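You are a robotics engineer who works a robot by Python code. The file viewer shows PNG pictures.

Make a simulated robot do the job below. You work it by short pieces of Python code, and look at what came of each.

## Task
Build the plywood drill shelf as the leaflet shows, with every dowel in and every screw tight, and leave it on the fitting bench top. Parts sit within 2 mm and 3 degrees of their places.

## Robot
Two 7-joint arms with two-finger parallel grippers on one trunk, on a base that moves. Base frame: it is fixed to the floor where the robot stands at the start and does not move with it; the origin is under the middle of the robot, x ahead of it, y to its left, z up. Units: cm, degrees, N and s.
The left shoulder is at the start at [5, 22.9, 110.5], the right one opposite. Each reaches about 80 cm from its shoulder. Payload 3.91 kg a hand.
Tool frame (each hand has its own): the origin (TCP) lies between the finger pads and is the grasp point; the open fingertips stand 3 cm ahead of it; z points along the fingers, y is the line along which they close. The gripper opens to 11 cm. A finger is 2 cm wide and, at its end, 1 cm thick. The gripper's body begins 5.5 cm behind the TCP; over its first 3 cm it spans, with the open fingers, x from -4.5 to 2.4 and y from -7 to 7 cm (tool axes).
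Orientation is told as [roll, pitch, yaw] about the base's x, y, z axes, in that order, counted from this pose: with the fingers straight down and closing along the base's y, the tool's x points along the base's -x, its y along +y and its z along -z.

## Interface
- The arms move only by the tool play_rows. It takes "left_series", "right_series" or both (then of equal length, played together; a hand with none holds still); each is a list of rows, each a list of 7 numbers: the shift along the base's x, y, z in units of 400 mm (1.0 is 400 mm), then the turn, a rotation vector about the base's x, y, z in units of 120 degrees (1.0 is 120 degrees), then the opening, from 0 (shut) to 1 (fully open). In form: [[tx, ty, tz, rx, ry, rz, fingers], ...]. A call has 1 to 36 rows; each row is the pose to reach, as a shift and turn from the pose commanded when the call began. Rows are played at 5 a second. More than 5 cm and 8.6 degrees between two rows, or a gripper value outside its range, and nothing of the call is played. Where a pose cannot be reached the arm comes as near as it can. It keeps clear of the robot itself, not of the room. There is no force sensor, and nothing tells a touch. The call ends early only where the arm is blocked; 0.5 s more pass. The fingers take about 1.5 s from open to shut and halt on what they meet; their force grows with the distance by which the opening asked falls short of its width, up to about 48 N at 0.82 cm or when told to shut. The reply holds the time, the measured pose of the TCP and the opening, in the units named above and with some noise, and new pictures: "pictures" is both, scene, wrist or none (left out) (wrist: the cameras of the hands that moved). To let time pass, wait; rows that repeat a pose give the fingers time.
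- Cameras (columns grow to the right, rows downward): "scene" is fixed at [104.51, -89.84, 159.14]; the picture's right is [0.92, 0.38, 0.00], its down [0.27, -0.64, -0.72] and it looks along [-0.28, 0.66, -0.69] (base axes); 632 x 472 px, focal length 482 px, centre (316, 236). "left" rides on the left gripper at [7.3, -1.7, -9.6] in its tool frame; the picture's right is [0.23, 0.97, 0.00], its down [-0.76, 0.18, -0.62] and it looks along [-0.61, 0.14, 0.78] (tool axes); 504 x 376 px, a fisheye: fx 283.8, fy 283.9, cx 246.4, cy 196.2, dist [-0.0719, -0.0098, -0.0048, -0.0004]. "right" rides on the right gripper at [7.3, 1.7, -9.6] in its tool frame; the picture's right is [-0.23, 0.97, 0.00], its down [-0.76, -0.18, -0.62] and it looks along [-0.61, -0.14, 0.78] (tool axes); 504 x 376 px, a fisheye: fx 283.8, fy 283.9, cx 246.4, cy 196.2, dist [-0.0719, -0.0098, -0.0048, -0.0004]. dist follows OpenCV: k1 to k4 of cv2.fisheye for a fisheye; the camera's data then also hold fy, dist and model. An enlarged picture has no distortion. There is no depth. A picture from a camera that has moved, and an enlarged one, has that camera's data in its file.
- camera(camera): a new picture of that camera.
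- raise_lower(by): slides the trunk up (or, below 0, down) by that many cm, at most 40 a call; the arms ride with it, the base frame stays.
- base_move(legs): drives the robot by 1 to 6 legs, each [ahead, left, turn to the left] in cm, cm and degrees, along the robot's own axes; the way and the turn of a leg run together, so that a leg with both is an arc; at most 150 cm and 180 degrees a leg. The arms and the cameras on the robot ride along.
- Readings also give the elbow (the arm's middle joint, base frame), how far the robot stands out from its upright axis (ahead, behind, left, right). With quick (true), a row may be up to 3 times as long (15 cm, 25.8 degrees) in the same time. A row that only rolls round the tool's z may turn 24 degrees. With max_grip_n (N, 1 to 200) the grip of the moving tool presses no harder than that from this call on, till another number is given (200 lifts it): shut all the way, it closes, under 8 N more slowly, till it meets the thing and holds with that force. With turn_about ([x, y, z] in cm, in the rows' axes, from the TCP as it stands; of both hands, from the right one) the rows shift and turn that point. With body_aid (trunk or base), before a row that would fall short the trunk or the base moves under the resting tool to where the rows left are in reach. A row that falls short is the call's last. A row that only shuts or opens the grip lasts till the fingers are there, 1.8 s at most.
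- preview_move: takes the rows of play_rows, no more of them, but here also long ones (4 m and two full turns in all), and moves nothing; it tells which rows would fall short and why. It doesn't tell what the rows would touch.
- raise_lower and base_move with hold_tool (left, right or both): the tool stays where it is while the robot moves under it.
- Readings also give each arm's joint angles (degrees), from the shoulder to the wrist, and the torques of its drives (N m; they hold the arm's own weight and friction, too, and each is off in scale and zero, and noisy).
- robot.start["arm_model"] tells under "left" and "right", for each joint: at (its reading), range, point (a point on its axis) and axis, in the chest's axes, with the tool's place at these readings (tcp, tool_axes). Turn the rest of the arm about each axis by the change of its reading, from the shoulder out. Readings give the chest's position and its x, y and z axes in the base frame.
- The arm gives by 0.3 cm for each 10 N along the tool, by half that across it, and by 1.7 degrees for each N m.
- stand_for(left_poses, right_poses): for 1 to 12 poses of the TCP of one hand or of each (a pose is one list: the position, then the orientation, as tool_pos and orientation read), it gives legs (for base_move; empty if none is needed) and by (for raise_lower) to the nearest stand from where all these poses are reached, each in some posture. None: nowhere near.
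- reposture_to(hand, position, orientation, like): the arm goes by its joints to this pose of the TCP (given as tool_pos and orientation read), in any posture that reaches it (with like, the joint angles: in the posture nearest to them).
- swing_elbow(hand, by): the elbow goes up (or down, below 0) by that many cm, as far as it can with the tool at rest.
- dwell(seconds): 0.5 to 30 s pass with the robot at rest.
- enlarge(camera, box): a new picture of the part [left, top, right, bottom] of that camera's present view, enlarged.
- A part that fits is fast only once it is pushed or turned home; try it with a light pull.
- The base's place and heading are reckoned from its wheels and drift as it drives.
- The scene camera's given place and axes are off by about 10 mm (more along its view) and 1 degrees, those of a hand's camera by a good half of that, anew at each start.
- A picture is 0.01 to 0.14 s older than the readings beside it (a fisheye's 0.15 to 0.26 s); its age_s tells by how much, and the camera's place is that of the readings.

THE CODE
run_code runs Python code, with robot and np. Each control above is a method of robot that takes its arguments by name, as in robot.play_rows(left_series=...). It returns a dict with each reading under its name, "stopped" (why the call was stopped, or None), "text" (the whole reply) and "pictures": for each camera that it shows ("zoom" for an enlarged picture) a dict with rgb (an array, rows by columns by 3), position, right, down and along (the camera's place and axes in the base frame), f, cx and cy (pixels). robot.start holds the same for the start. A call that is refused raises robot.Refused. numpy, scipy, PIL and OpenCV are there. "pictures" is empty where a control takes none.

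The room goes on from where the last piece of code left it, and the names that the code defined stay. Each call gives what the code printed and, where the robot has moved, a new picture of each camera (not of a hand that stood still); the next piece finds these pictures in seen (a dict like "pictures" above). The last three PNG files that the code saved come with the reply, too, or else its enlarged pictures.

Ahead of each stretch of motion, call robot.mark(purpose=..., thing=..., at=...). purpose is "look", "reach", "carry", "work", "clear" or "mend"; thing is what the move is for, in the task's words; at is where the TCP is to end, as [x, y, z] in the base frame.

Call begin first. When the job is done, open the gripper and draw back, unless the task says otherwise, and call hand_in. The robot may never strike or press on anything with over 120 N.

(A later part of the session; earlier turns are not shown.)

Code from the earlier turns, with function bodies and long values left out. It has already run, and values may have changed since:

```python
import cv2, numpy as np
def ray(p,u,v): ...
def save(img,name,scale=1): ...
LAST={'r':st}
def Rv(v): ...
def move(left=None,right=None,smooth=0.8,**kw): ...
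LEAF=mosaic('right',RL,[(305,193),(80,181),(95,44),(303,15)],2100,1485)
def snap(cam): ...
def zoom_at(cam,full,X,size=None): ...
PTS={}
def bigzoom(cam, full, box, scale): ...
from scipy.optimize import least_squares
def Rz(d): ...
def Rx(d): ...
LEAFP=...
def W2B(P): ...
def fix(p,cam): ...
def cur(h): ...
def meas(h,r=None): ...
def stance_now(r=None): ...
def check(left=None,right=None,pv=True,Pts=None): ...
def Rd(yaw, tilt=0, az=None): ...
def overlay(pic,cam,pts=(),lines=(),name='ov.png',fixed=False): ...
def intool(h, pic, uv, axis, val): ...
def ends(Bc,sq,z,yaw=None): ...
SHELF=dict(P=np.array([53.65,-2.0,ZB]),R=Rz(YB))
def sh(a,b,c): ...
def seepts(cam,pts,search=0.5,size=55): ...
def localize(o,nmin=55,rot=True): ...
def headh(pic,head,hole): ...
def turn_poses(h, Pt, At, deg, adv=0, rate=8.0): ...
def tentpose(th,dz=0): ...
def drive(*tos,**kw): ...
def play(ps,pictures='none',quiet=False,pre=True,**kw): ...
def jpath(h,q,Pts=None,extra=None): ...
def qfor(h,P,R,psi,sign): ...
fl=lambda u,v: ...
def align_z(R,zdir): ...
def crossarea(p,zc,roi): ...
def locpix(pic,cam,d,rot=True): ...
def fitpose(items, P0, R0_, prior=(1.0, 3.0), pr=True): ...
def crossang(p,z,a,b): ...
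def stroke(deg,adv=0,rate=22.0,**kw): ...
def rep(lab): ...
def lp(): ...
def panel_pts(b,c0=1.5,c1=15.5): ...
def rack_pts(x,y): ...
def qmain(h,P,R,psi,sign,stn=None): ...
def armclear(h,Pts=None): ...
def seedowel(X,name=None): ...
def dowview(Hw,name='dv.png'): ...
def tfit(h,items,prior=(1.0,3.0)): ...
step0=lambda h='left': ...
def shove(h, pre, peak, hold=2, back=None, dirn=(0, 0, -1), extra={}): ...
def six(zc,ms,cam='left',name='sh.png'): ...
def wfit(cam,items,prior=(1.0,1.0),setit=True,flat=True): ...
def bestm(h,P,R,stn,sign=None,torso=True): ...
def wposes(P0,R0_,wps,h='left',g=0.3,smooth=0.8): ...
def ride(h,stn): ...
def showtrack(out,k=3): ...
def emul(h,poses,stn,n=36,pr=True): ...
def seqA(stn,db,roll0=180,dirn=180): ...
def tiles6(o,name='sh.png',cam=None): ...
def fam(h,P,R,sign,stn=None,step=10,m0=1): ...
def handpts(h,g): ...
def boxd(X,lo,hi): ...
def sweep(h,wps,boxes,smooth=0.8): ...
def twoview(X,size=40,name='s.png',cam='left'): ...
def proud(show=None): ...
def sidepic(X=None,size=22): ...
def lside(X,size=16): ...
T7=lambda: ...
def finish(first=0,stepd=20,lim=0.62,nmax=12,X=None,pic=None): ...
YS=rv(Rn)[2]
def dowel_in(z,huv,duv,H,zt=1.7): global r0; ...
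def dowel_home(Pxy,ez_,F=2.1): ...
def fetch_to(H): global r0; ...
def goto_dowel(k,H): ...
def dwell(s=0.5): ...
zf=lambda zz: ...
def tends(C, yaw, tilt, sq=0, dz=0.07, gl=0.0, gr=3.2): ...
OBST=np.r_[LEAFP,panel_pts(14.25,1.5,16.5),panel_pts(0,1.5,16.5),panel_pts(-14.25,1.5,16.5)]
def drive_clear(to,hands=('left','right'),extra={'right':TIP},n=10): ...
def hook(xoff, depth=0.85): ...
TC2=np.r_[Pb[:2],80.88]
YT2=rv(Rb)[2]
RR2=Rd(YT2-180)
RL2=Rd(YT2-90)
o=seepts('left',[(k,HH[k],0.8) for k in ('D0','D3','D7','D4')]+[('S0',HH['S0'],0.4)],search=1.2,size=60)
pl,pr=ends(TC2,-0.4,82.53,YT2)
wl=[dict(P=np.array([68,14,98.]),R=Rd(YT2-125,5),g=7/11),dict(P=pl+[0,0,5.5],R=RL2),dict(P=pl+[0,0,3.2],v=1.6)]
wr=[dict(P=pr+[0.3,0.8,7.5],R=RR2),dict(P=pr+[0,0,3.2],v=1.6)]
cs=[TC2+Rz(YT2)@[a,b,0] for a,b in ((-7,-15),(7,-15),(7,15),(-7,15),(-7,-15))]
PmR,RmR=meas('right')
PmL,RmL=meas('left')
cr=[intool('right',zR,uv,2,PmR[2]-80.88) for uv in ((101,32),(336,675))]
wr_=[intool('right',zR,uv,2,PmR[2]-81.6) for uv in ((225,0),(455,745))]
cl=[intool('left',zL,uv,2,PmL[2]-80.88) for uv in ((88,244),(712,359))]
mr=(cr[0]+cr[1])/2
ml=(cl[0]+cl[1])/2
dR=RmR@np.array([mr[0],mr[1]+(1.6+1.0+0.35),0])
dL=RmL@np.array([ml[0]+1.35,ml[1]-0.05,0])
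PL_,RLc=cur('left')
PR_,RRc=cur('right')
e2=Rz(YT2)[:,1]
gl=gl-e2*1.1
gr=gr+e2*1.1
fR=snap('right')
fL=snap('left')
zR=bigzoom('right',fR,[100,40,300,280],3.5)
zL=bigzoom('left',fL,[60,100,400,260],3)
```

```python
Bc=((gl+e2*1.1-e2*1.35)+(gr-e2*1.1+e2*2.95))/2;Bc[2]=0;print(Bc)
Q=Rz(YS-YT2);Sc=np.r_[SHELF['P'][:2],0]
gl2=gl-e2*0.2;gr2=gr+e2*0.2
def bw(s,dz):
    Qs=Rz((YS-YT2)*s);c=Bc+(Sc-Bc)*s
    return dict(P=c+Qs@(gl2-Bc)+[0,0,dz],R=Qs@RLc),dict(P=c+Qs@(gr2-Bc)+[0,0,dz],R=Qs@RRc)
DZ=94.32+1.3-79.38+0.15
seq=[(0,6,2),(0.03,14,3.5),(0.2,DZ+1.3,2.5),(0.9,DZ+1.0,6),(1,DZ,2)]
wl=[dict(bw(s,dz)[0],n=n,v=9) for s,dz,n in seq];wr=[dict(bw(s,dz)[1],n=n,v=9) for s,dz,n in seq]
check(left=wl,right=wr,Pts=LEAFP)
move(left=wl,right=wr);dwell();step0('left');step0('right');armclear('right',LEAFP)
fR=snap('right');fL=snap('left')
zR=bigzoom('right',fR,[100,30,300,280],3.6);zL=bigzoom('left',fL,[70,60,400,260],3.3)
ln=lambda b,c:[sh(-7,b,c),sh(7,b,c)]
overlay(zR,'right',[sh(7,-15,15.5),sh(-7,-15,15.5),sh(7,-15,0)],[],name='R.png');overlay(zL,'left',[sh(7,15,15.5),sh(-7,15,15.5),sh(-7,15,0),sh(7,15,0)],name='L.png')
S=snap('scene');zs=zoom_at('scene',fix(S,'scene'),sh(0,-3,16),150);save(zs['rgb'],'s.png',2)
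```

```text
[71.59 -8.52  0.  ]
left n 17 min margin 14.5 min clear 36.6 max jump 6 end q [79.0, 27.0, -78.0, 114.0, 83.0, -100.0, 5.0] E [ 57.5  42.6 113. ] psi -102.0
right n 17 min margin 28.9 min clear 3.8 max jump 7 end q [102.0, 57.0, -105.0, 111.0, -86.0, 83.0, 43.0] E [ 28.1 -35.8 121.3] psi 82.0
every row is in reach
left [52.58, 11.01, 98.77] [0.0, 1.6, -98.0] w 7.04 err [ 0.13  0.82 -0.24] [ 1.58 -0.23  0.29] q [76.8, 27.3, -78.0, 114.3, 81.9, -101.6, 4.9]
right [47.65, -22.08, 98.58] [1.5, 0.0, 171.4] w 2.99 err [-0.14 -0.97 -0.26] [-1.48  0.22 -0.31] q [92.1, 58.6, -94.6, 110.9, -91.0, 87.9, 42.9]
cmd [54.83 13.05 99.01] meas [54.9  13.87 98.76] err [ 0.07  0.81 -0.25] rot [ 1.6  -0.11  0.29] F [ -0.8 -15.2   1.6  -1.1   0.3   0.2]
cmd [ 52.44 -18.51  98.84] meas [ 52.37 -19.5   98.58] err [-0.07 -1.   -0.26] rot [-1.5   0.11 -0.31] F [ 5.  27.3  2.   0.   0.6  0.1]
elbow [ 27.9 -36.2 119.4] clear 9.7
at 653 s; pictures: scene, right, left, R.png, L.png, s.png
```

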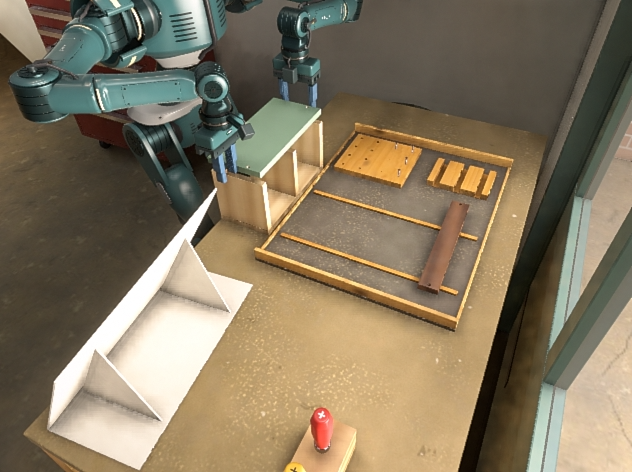

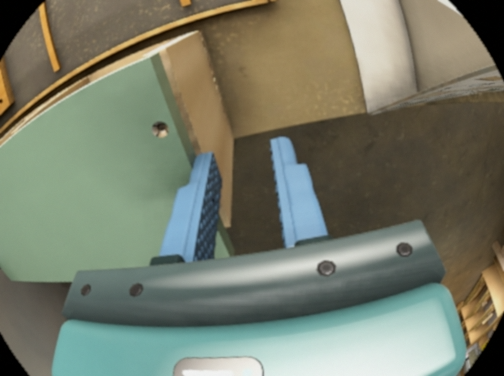

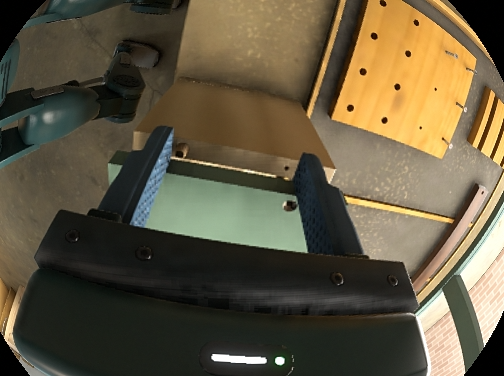

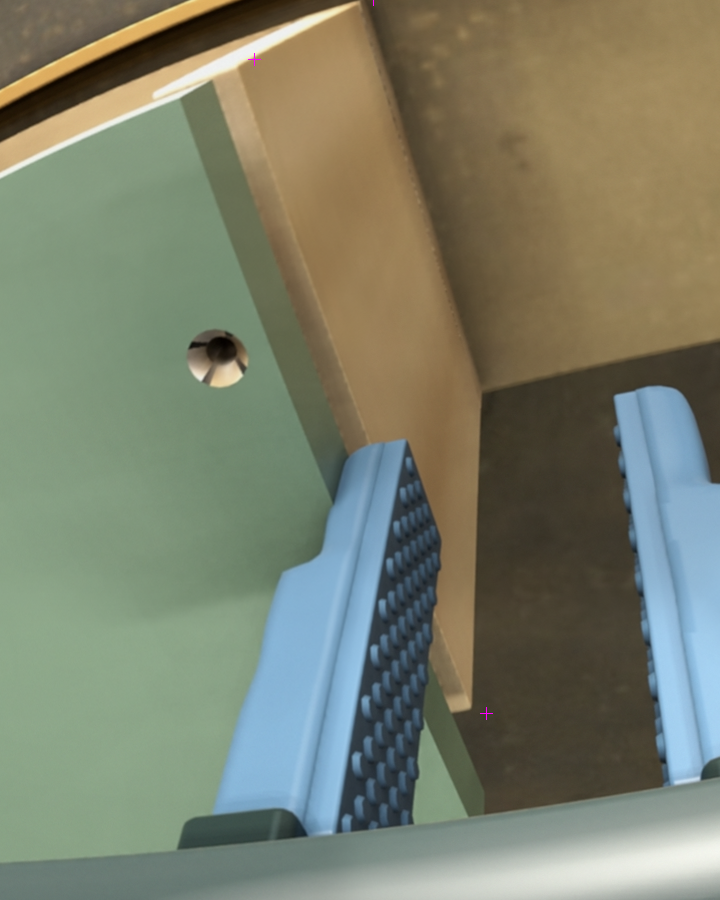

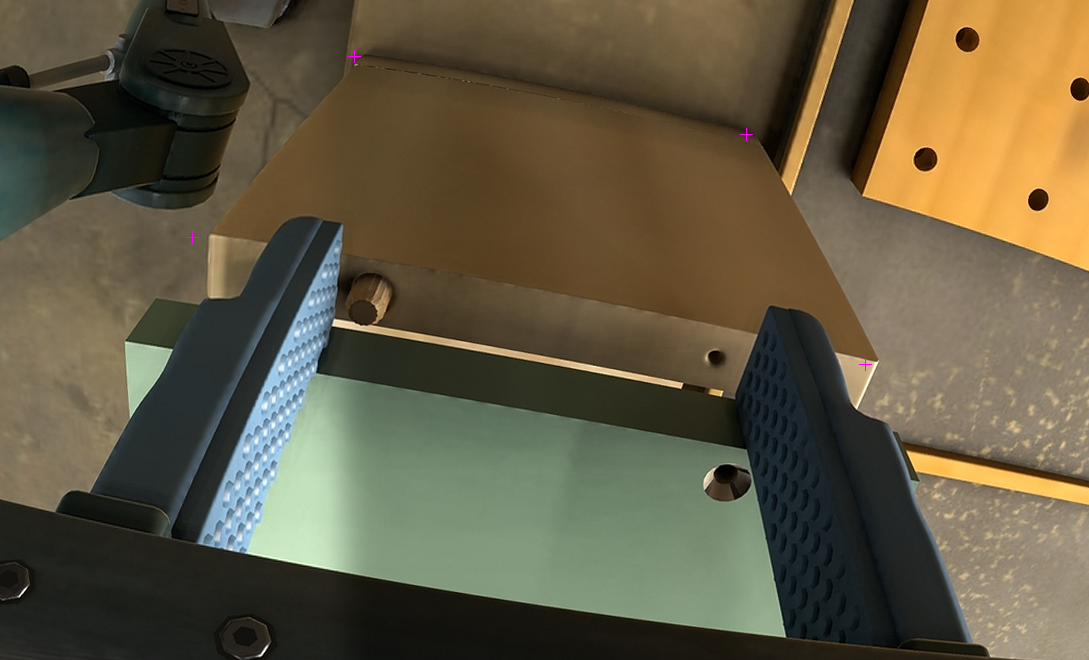

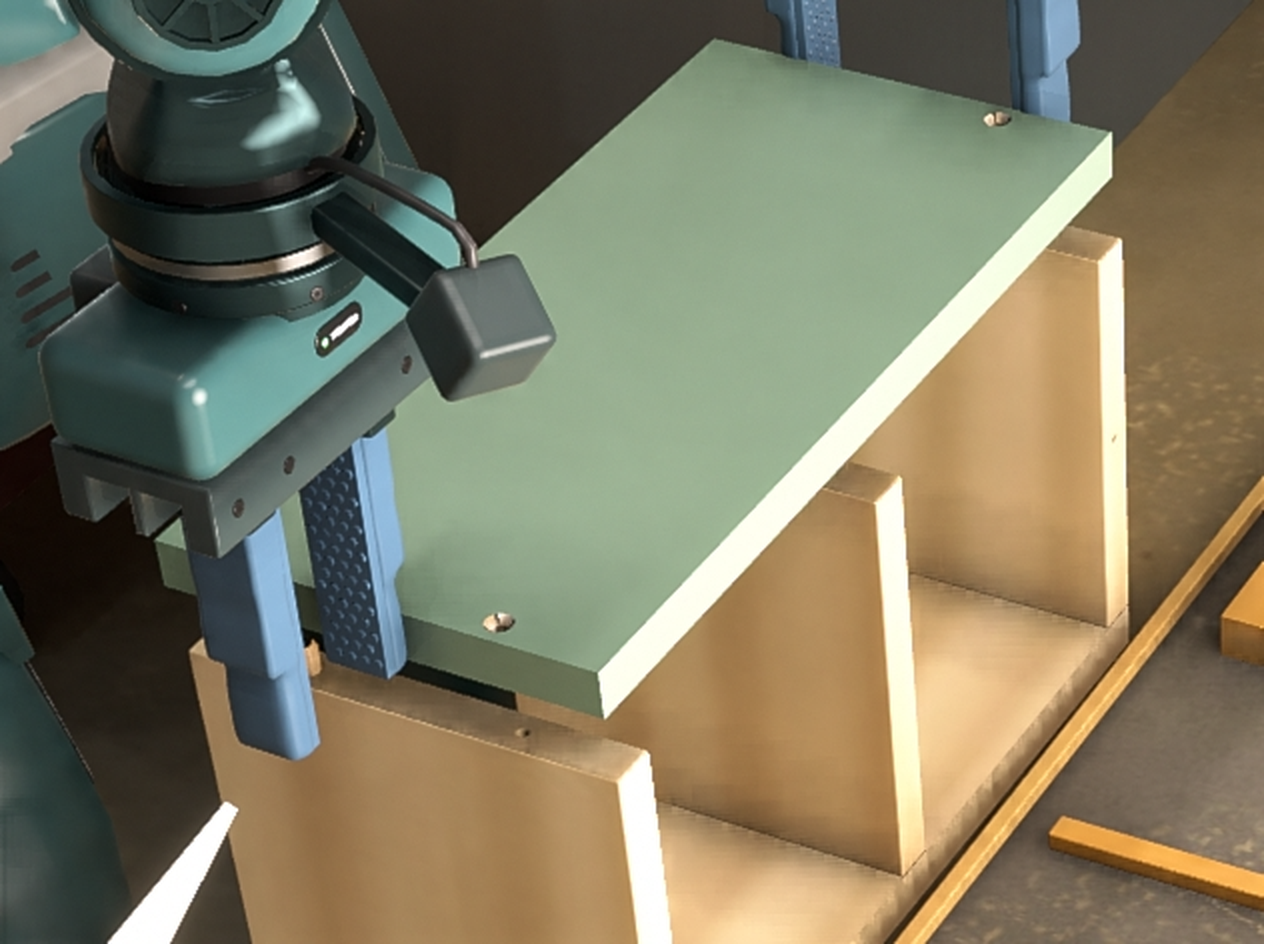

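```python
def relfit(views,T0,pr=True):
    # views: list of (fixed picture, shelf items, part items, sigma); T0=(P,R) of the part in the shelf frame
    n=len(views);RA=[[(ray(p,*uv),m) for uv,m in its] for p,s_,t_,sg in views for its in (s_,t_)]
    def f(x):
        r=[];Pp=T0[0]+x[:3];Rp=Rv(x[3:6])@T0[1]
        for i,(p,s_,t_,sg) in enumerate(views):
            y=x[6+6*i:12+6*i];Ps=SHELF['P']+y[:3];Rs=Rv(y[3:])@SHELF['R']
            for k,(P,R) in enumerate(((Ps,Rs),(Ps+Rs@Pp,Rs@Rp))):
                for (o,d),m in RA[2*i+k]:
                    if len(m)==2:
                        A=P+R@np.array(m[0],float);nn=np.cross(d,R@np.array(m[1],float));r.append([(A-o)@nn/np.linalg.norm(nn)/sg])
                    else: r.append(np.cross(P+R@np.array(m,float)-o,d)/sg)
            r+=[y[:3]/0.3,y[3:]/0.5]
        return np.concatenate(r+[x[:3]/1.0,x[3:6]/3.0])
    s=least_squares(f,np.zeros(6+6*n));x=s.x;sd=np.sqrt(np.diag(np.linalg.inv(s.jac.T@s.jac)))
    if pr: print('rel',(T0[0]+x[:3]).round(3),x[3:6].round(2),'sd',sd[:6].round(3),'chi',round(float(np.sqrt(np.mean(s.fun**2))),2),'shelf d',[x[6+6*i:12+6*i].round(2).tolist() for i in range(n)])
    return T0[0]+x[:3],Rv(x[3:6])@T0[1]
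hf=lambda L:[((u/2,v/2),m) for (u,v),m in L]
vR=(fix(zR,'right'),[((239,67),(7,-15,15.5)),((470,709),(-7,-15,15.5)),((362,3),(7,-15,0)),((482,391),(-7,-15,0)),((152,96),(7,-13.5,15.5))],
    [((180,99),(7,-15,1.5)),((213,80),(7,-15,0)),((218,358),(3.5,-14.25,1.5)),((484,795),(-7,-15,0)),((333,500),((0,-15,1.5),(1,0,0))),((0,178),((7,0,1.5),(0,1,0)))],0.025)
vL=(fix(zL,'left'),[((209,235),(-7,15,15.5)),((878,360),(7,15,15.5)),((715,357),(3.5,14.25,15.5)),((362,312),(-3.5,14.25,16.5)),((358,55),(-7,15,0)),((752,133),(7,15,0))],
    [((126,342),(-7,15,1.5)),((156,299),(-7,15,0)),((918,481),(7,15,1.5)),((727,483),(3.5,14.25,1.5)),((736,399),((0,15,0),(1,0,0)))],0.025)
vS=(fix(zs,'scene'),hf([((617,783),(7,-15,15.5)),((650,753),(7,-13.5,15.5)),((522,733),(3.5,-14.25,15.5)),((189,651),(-7,-15,15.5)),((875,503),(7,-.75,15.5)),((902,478),(7,.75,15.5)),((1099,263),(7,13.5,15.5)),((1123,240),(7,15,15.5))]),
    hf([((599,672),(7,-15,1.5)),((604,718),(7,-15,0)),((1110,133),(7,15,1.5)),((1112,175),(7,15,0)),((715,40),(-7,15,1.5)),((156,540),(-7,-15,1.5)),((498,622),(3.5,-14.25,1.5)),((996,119),(3.5,14.25,1.5))]),0.04)
T0=(np.array([0,0,17.7]),np.eye(3))
for vs in ([vR],[vL],[vS],[vR,vL,vS]): Pr,Rr_=relfit(vs,T0)
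for m in [(-3.5,14.25,0),(-3.5,0,0),(3.5,0,0),(-3.5,-14.25,0)]: print(m,(Pr+Rr_@np.array(m)-np.array(m)).round(2))
```

```text
rel [ 0.02 -0.31 18.06] [ 0.28  0.23 -0.04] sd [0.07 0.03 0.26 0.94 0.42 0.21] chi 0.7 shelf d [[-0.08, 0.34, -0.24, -0.04, 0.24, 0.13]]
rel [-0.21 -0.29 17.69] [0.3  0.09 0.02] sd [0.1  0.04 0.27 1.01 0.64 0.45] chi 0.9 shelf d [[0.16, 0.04, -0.02, -0.21, 0.56, -0.14]]
rel [-0.13 -0.22 17.82] [-0.02  0.17  0.33] sd [0.14 0.22 0.17 0.16 0.28 0.13] chi 0.51 shelf d [[-0.02, 0.13, -0.1, -0.07, -0.24, -0.2]]
rel [-0.11 -0.28 17.85] [-0.15  0.17  0.33] sd [0.01 0.02 0.02 0.09 0.15 0.05] chi 0.83 shelf d [[-0.04, 0.33, -0.18, 0.02, 0.28, 0.0], [0.14, 0.04, -0.04, -0.2, 0.49, -0.24], [-0.04, 0.17, -0.1, 0.01, -0.18, -0.2]]
(-3.5, 14.25, 0) [-0.19 -0.3  17.82]
(-3.5, 0, 0) [-0.11 -0.3  17.86]
(3.5, 0, 0) [-0.11 -0.26 17.84]
(-3.5, -14.25, 0) [-0.03 -0.3  17.9 ]
at 653 s; pictures: none, as the robot has not moved
```

```python
def bmove(Pr,Rr_,ct,n=3,extra=None):
    # carry the part from (Pr,Rr_) in the shelf frame to straight above the shelf at height ct
    A=SHELF['P']+SHELF['R']@Pr;Bq=sh(0,0,ct);Q=SHELF['R']@Rr_.T@SHELF['R'].T;w={}
    for h in ('left','right'):
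        P,R=cur(h);w[h]=dict(P=Bq+Q@(P-A),R=Q@R,n=n)
    return w
robot.mark(purpose='work',thing='top',at=W2B(sh(0,-17,18.6)).tolist())
w=bmove(Pr,Rr_,16.8);move(left=w['left'],right=w['right'],quiet=True);dwell();r0=LAST['r']
fR=snap('right');fL=snap('left')
zR=bigzoom('right',fR,[100,30,300,280],3.6);zL=bigzoom('left',fL,[70,60,400,260],3.3);save(zR['rgb'],'R.png');save(zL['rgb'],'L.png')
S=snap('scene');zs=zoom_at('scene',fix(S,'scene'),sh(0,-3,16),150);save(zs['rgb'],'s.png',2)
```

```text
at 655 s; pictures: scene, right, left, R.png, L.png, s.png
```

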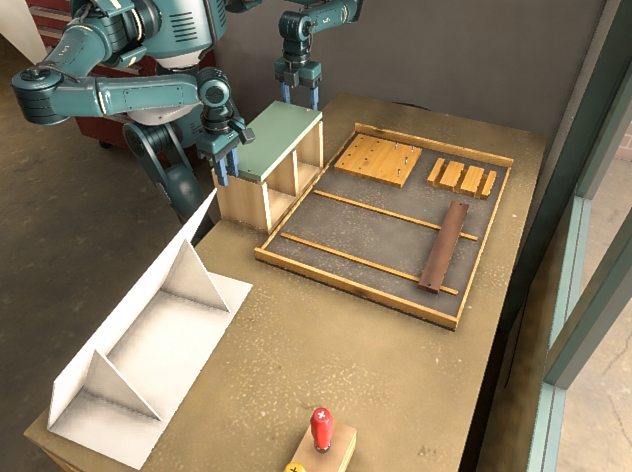

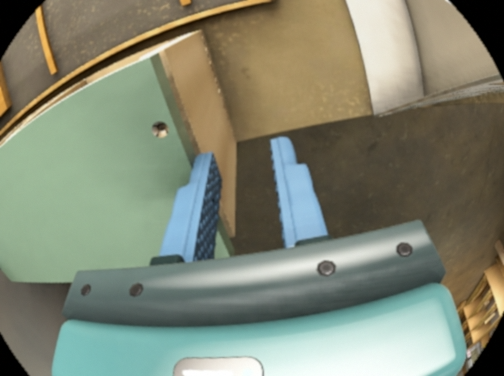

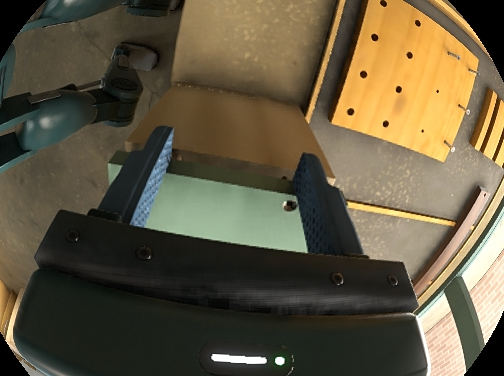

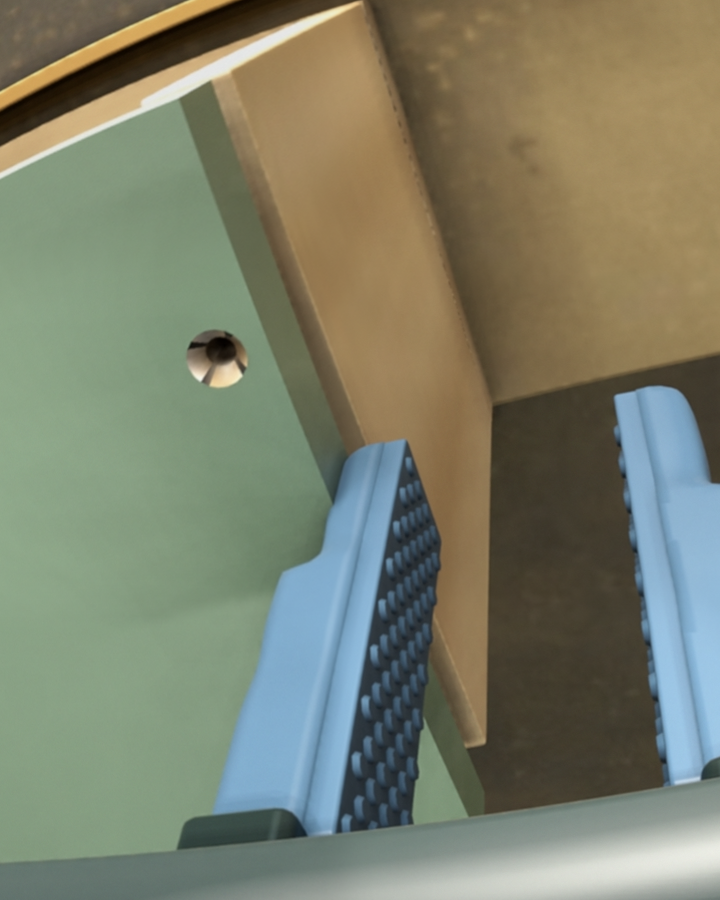

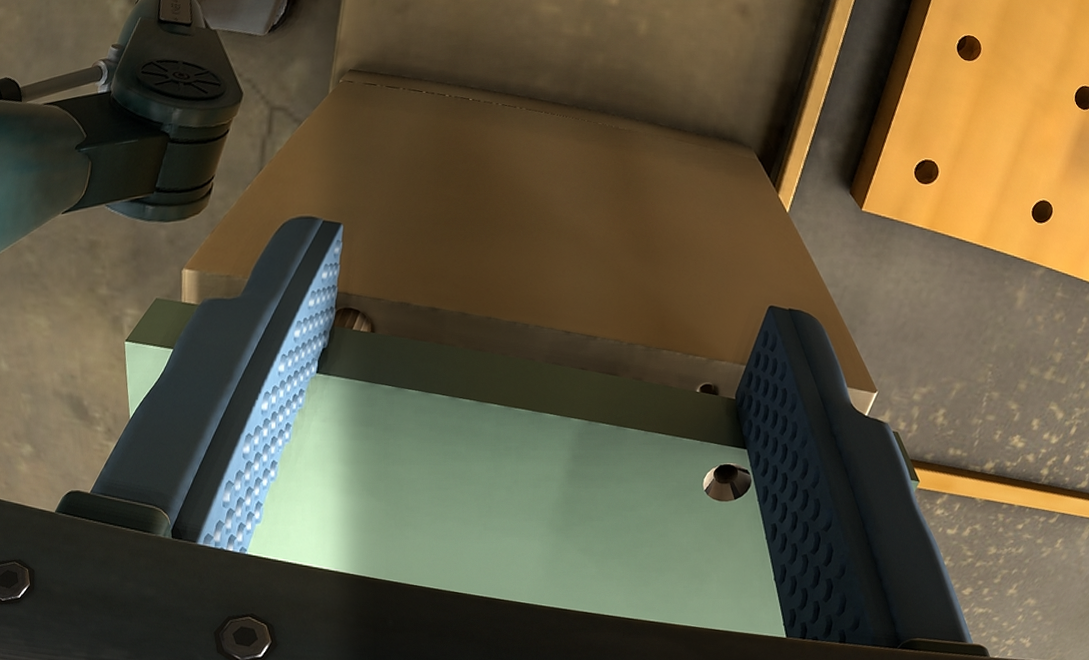

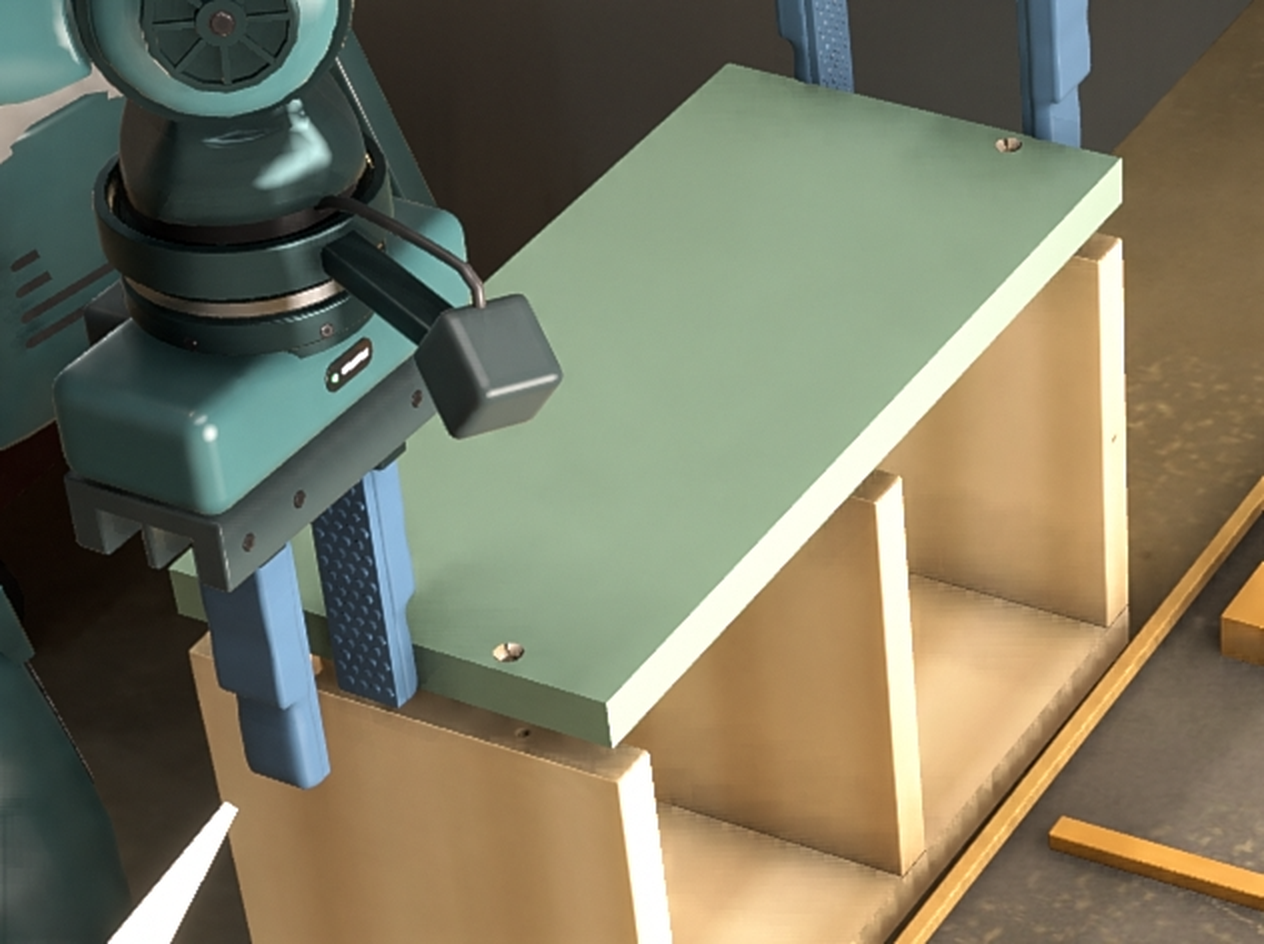

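```python
vR=(fix(zR,'right'),[((232,72),(7,-15,15.5)),((485,745),(-7,-15,15.5)),((364,3),(7,-15,0)),((493,404),(-7,-15,0)),((141,104),(7,-13.5,15.5))],vR[2],0.025)
vL=(fix(zL,'left'),[((182,269),(-7,15,15.5)),((877,392),(7,15,15.5)),((706,389),(3.5,14.25,15.5)),((346,70),(-7,15,0)),((752,149),(7,15,0))],vL[2],0.025)
vS=(fix(zs,'scene'),vS[1],hf([((608,704),(7,-15,1.5)),((613,748),(7,-15,0)),((1120,158),(7,15,1.5)),((1122,201),(7,15,0)),((729,63),(-7,15,1.5)),((170,569),(-7,-15,1.5)),((508,652),(3.5,-14.25,1.5)),((1008,144),(3.5,14.25,1.5))]),0.04)
Pr,Rr_=relfit([vR,vL,vS],(np.array([0,0,16.8]),np.eye(3)))
for m in [(-3.5,14.25,0),(-3.5,0,0),(3.5,0,0),(-3.5,-14.25,0)]: print(m,(Pr+Rr_@np.array(m)-np.array(m)).round(2))
```

```text
rel [ 0.    0.01 16.79] [ 0.28  0.3  -0.15] sd [0.01 0.02 0.02 0.09 0.14 0.05] chi 0.89 shelf d [[-0.08, 0.25, -0.24, 0.13, 0.31, 0.05], [0.17, -0.12, 0.05, -0.44, 0.15, -0.1], [-0.01, 0.14, -0.07, 0.0, -0.22, -0.18]]
(-3.5, 14.25, 0) [ 0.04  0.02 16.87]
(-3.5, 0, 0) [ 0.    0.02 16.81]
(3.5, 0, 0) [ 0.    0.   16.77]
(-3.5, -14.25, 0) [-0.04  0.02 16.74]
at 655 s; pictures: none, as the robot has not moved
```

```python
w=bmove(Pr,Rr_,15.85,n=4);move(left=w['left'],right=w['right'],quiet=True);step0('left');step0('right')
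PL_,RLc=cur('left');PR_,RRc=cur('right');es=SHELF['R'][:,1]
move(left=dict(P=PL_+es*1.6+[0,0,0.3],n=3),right=dict(P=PR_-es*1.7+[0,0,0.3],n=3),quiet=True);dwell()
S=snap('scene');zs=zoom_at('scene',fix(S,'scene'),sh(0,-3,16),150);save(zs['rgb'],'s.png',2)
fL=snap('left');zL=bigzoom('left',fL,[70,60,400,260],3.3);save(zL['rgb'],'L.png')
```

```text
cmd [54.99 13.32 96.99] meas [55.12 14.08 96.96] err [ 0.13  0.76 -0.03] rot [1.74 0.13 0.08] F [-1.1 -2.6 -5.   0.4 -0.3  0.1]
cmd [ 52.49 -18.23  96.89] meas [ 52.49 -19.32  96.92] err [-0.   -1.09  0.03] rot [-1.26  0.17 -0.73] F [-3.1 -0.7 -5.3  0.  -0.7  0.1]
at 657 s; pictures: scene, right, left, s.png, L.png
```

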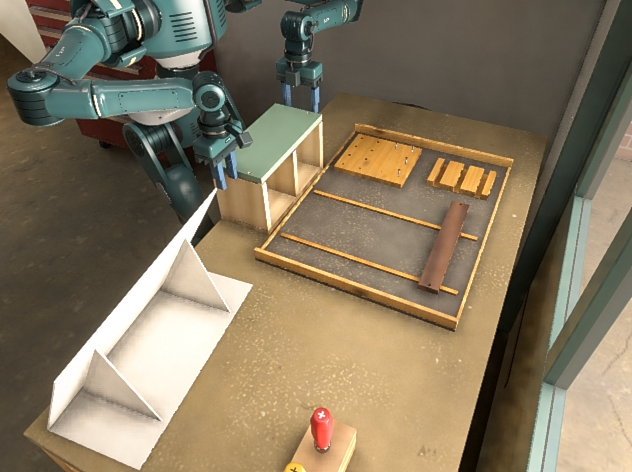

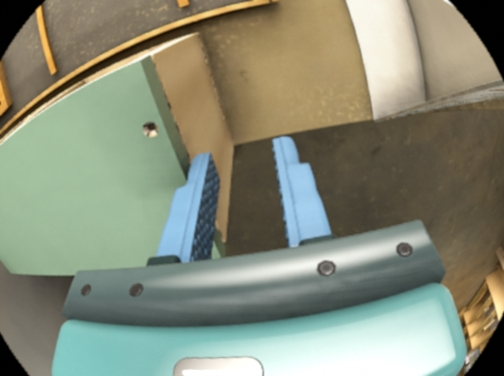

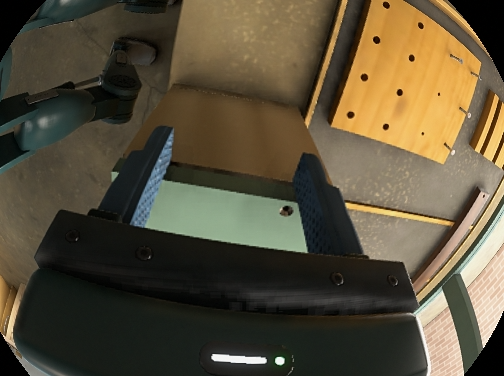

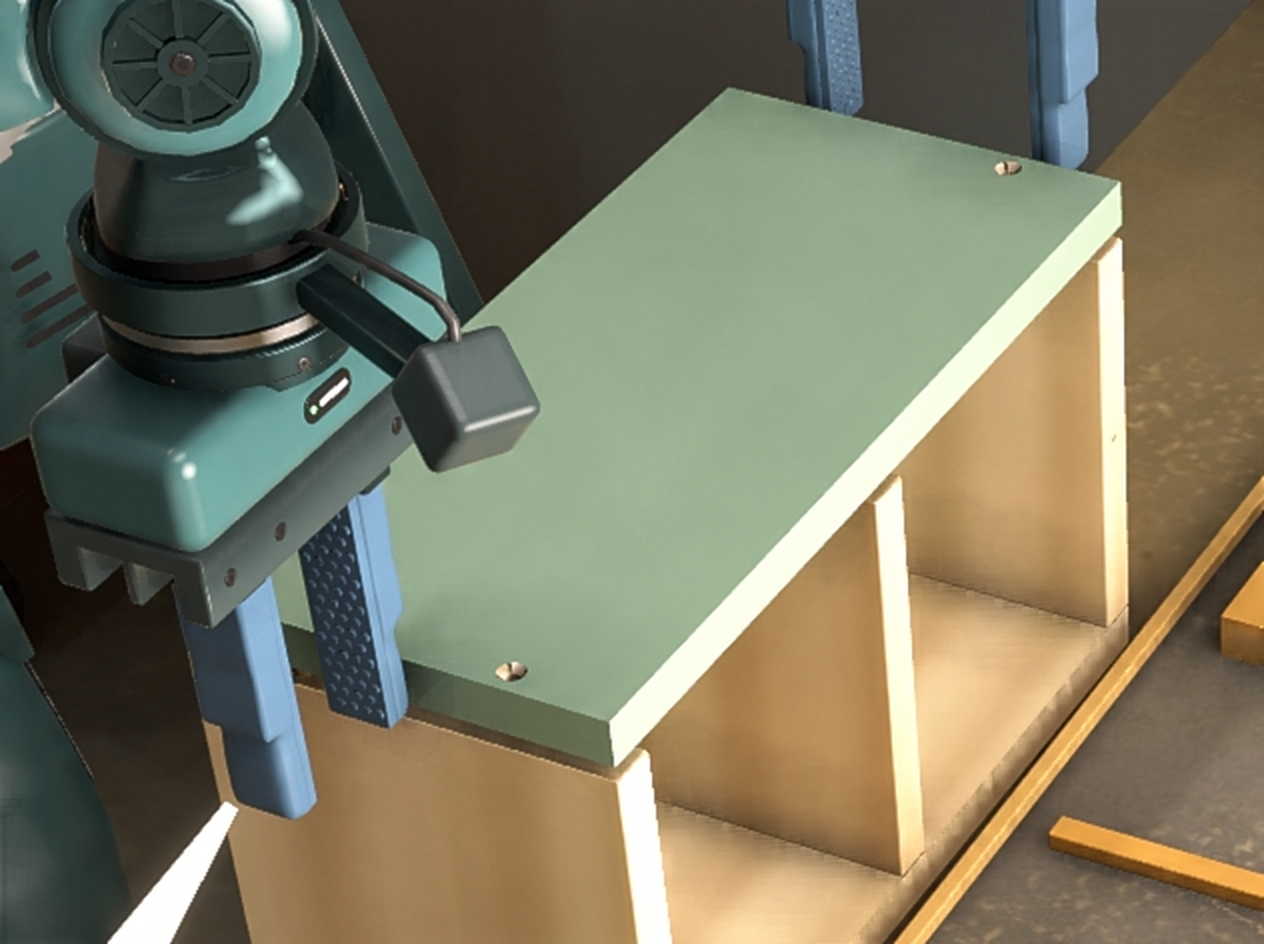

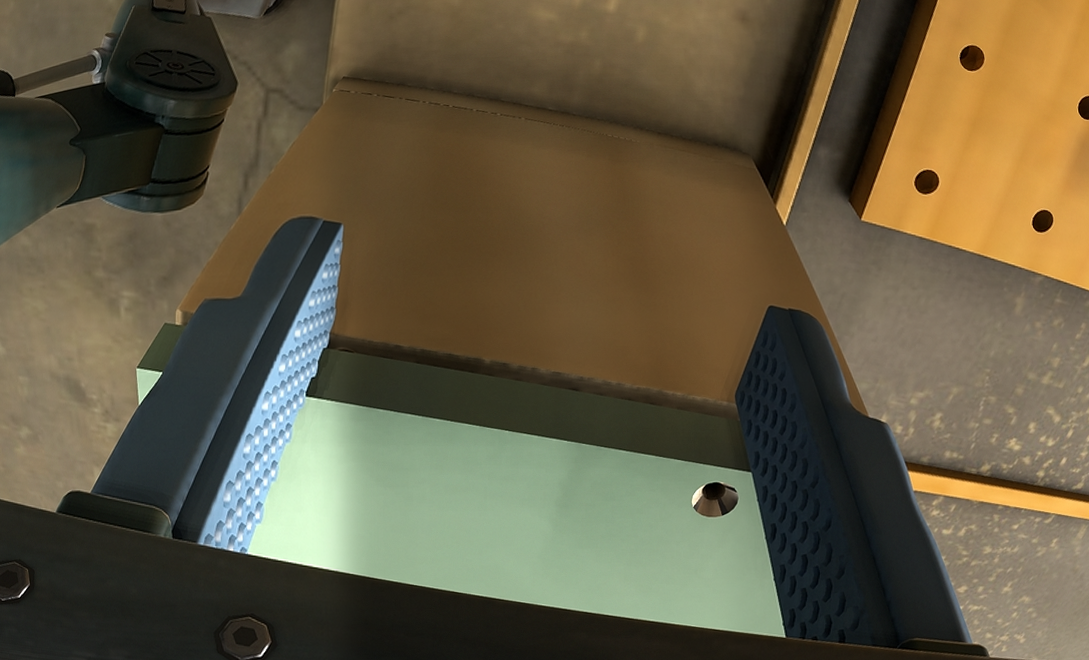

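```python
PL_,RLc=cur('left');PR_,RRc=cur('right')
aL=sh(-1.6,10.5,17+3);aR=sh(-1.6,-10.5,17+3)
robot.mark(purpose='work',thing='top (press home)',at=W2B(aR).tolist())
move(left=[dict(P=PL_+[0,0,2.4],n=2),dict(P=aL+[0,0,1.9],n=3),dict(P=aL+[0,0,0.9],n=1.5)],right=[dict(P=PR_+[0,0,2.5],n=2),dict(P=aR+[0,0,1.9],n=3),dict(P=aR+[0,0,0.9],n=1.5)],smooth=0.5,quiet=True);r0=LAST['r']
move(left=dict(P=aL+[0,0,-2.2],n=5),right=dict(P=aR+[0,0,-2.2],n=5),quiet=True);step0('left');step0('right')
S=snap('scene');sf=fix(S,'scene');save(np.concatenate([zoom_at('scene',sf,sh(2,-15,15.5),60)['rgb'],zoom_at('scene',sf,sh(7,7,15.5),75)['rgb']],1),'s.png')
```

```text
cmd [52.86  8.66 95.62] meas [52.83  8.58 97.92] err [-0.03 -0.08  2.3 ] rot [-0.14  0.38  0.07] F [ -5.   -5.5 -48.9   0.2  -0.9   0. ]
cmd [ 51.34 -12.29  95.62] meas [ 51.29 -12.37  98.04] err [-0.04 -0.09  2.42] rot [ 0.09 -0.55 -0.22] F [  5.7   9.  -48.9  -0.5   0.    0. ]
at 661 s; pictures: scene, right, left, s.png
```

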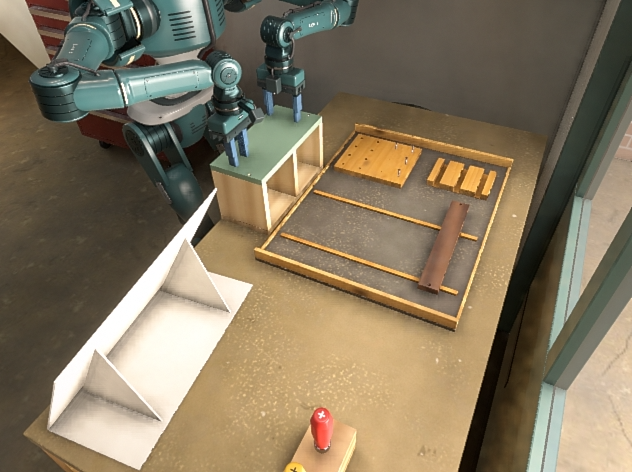

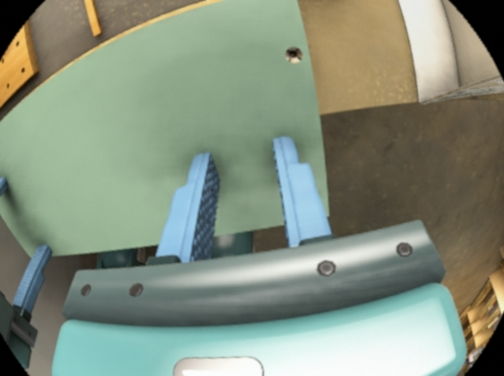

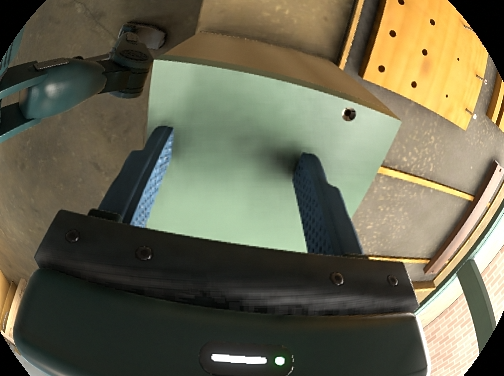

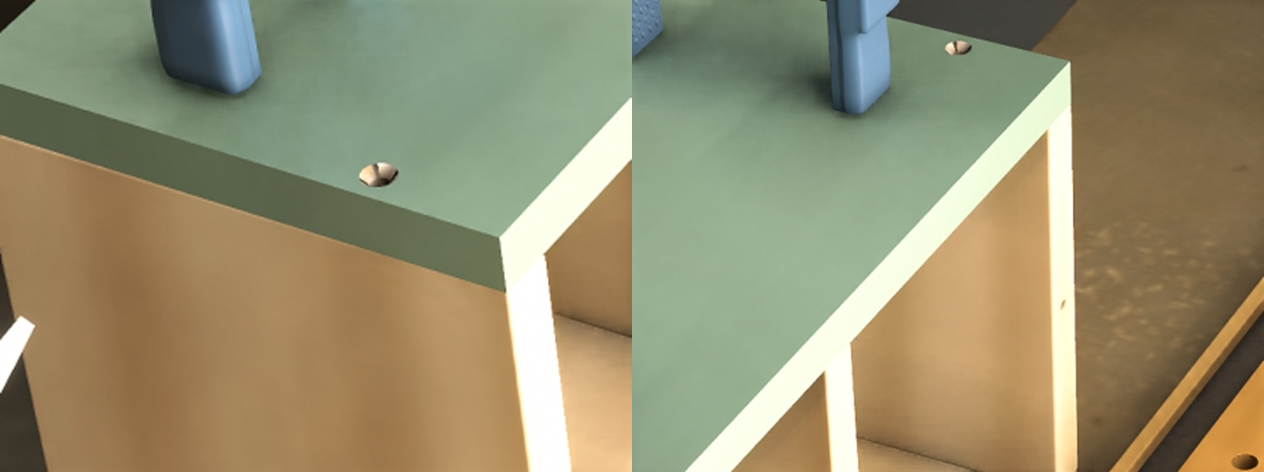

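```python
PL_,RLc=cur('left');PR_,RRc=cur('right')
robot.mark(purpose='clear',thing='top',at=W2B(PR_+[0,0,10]).tolist())
move(left=dict(P=PL_+[0,0,5.5],n=3),right=dict(P=PR_+[0,0,5.5],n=3),quiet=True)
import os;print(sorted(os.listdir('.')))
print(type(LEAF),getattr(LEAF,'shape',None))
if hasattr(LEAF,'shape'): save(LEAF,'leaf.png')
```

```text
['.link', '.mark', '.new', '.shown', 'L.png', 'R.png', 'S.png', 'body.png', 'd4.png', 'dv.png', 'front.png', 'g.png', 'g0.png', 'g1.png', 'g2.png', 'g3.png', 'lb.png', 'leaf.png', 'leafA.png', 'leafB.png', 'leafC.png', 'leafD.png', 'lt.png', 'now.json', 'ov.png', 'pics', 'printed.txt', 'r.png', 'r0.png', 'rb.png', 's.png', 's2.png', 'sb.png', 'sd.png', 'sg.png', 'sh.png', 'sl.png']
<class 'numpy.ndarray'> (1485, 2100, 3)
at 663 s; pictures: scene, right, left
```

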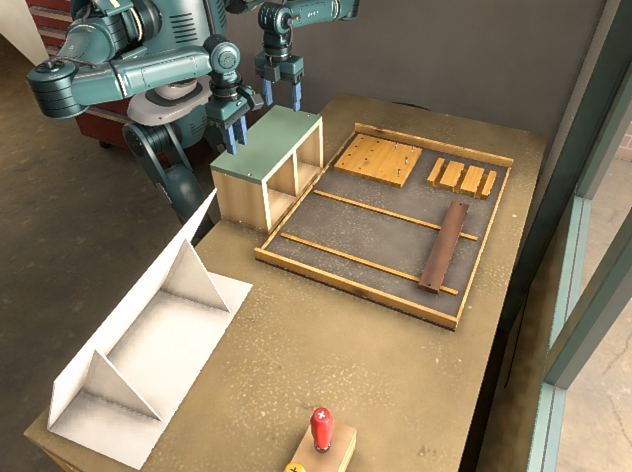

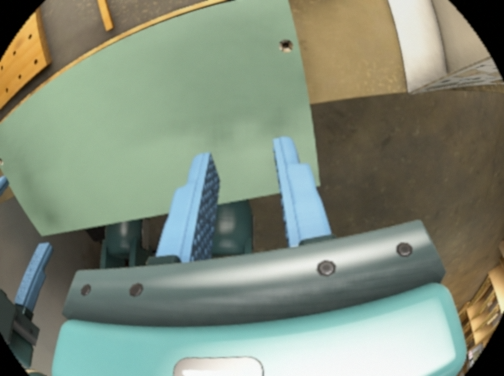

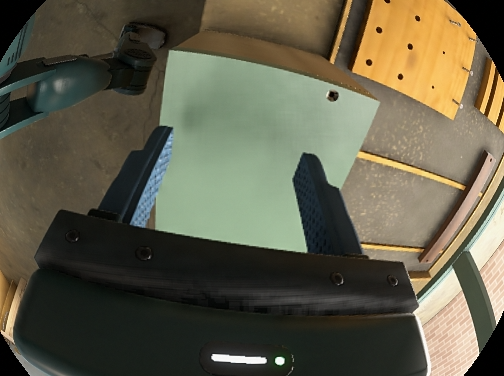

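```python
save(LEAF,'leaf2.png');print(os.getcwd())
```

```text
/workdir/runs/start0
at 663 s; pictures: none, as the robot has not moved
```

View /workdir/runs/start0/leaf2.png

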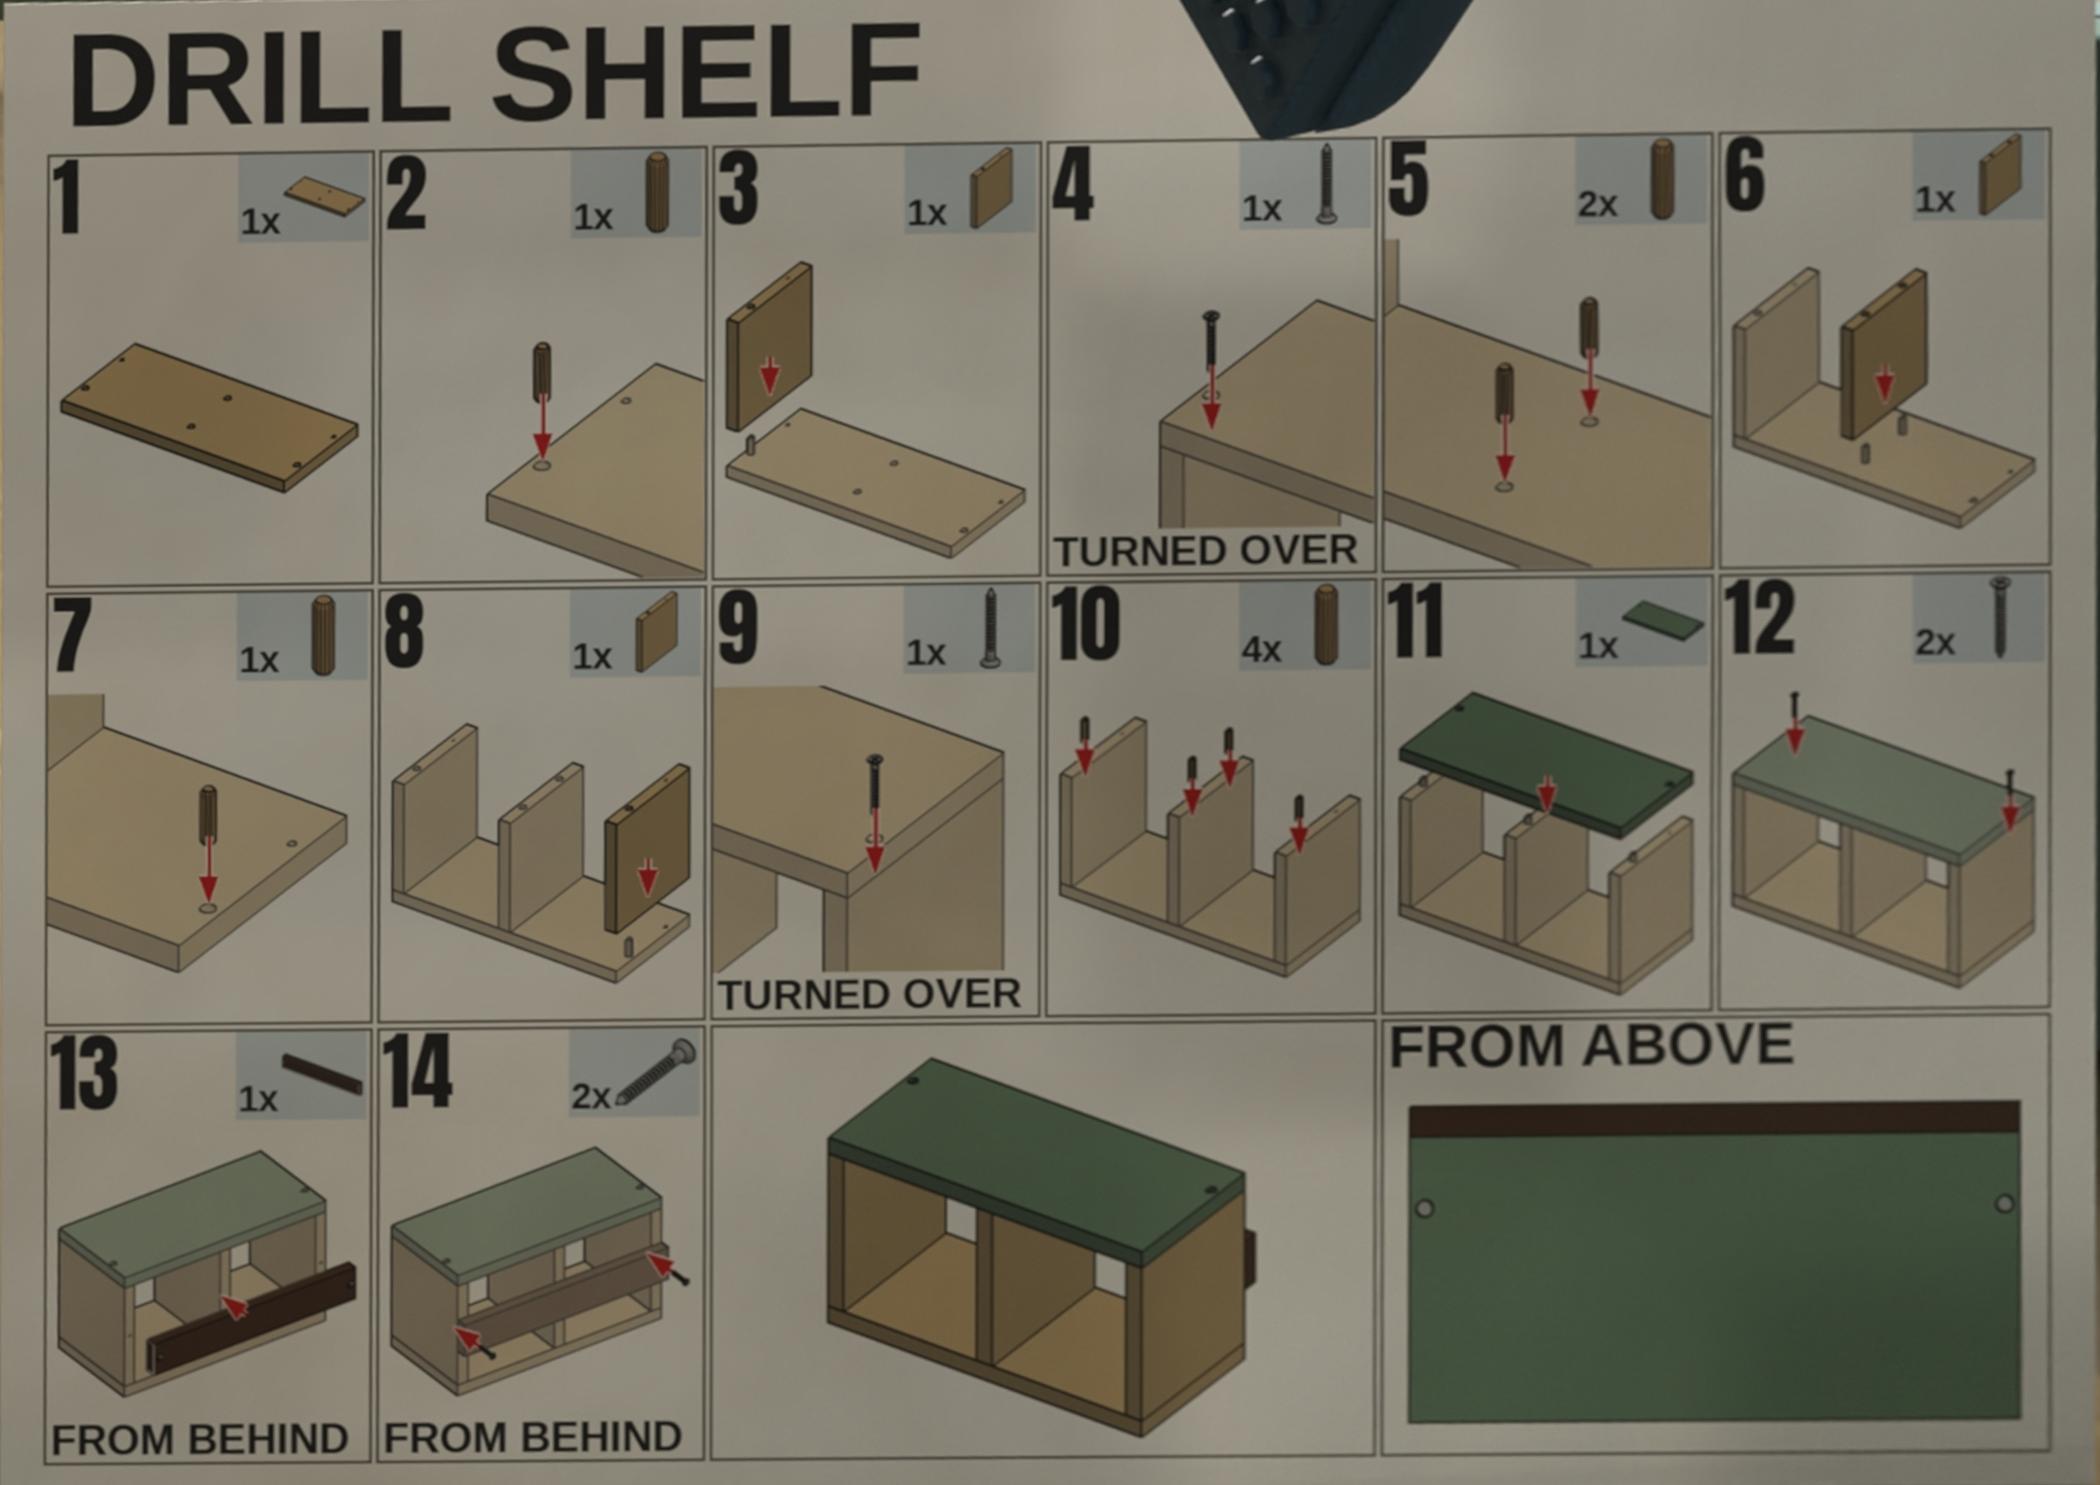

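```python
stn=stance_now();print(np.round(stn,1))
for tilt in (0,10,15,20,25):
  for az in (-65,-85):
    R=Rd(az,tilt,az);row=[]
    for X in (sh(3.5,-14.25,18.3),sh(3.5,-14.25,22.5),sh(3.5,14.25,18.3),sh(3.5,14.25,22.5)):
        m,q=bestm('left',X-1.95*R[:,2],R,stn,-1);row.append((round(m),None if q is None else int(q[6])))
    print(tilt,az,row)
for k in ('S2','S3','S4','S5'):
  for tilt in (0,15,20):
    R=Rd(-12,tilt,-12);m,q=bestm('left',PTS[k]-1.95*R[:,2],R,stn,-1);print(k,tilt,round(m),None if q is None else q.round())
```

```text
[ 17.1  16.2 -13.8 118.6]
0 -65 [(-16, 5), (-17, 5), (38, 28), (38, 25)]
0 -85 [(-16, -14), (-17, -14), (38, 8), (38, 5)]
10 -65 [(-1, 21), (-1, 21), (30, 30), (30, 30)]
10 -85 [(-1, 0), (-1, 0), (32, 7), (32, 7)]
15 -65 [(3, 26), (3, 26), (27, 28), (26, 30)]
15 -85 [(4, 2), (4, 2), (29, 6), (29, 6)]
20 -65 [(7, 30), (7, 30), (23, 25), (23, 28)]
20 -85 [(8, 5), (8, 5), (27, 3), (27, 5)]
25 -65 [(10, 34), (10, 34), (20, 20), (20, 25)]
25 -85 [(12, 7), (12, 8), (25, -1), (25, 2)]
S2 0 44 [  79.   30. -101.   59.   90.  -71.   32.]
S2 15 51 [ 75.  39. -96.  78.  70. -62.  46.]
S2 20 53 [ 70.  42. -89.  82.  61. -62.  50.]
S3 0 -99 None
S3 15 36 [ 73.  13. -88.  47.  69. -65.  39.]
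S3 20 40 [ 72.  17. -88.  54.  63. -63.  46.]
S4 0 15 [ 67.  -3.  -1.  17.   0. -84.   5.]
S4 15 46 [ 74.  23. -91.  55.  72. -63.  38.]
S4 20 49 [ 73.  26. -91.  62.  66. -60.  44.]
S5 0 30 [ 67.  16. -58.  32.  57. -84.  14.]
S5 15 52 [ 73.  32. -89.  61.  72. -63.  34.]
S5 20 56 [ 71.  35. -89.  67.  67. -59.  40.]
at 663 s; pictures: none, as the robot has not moved
```

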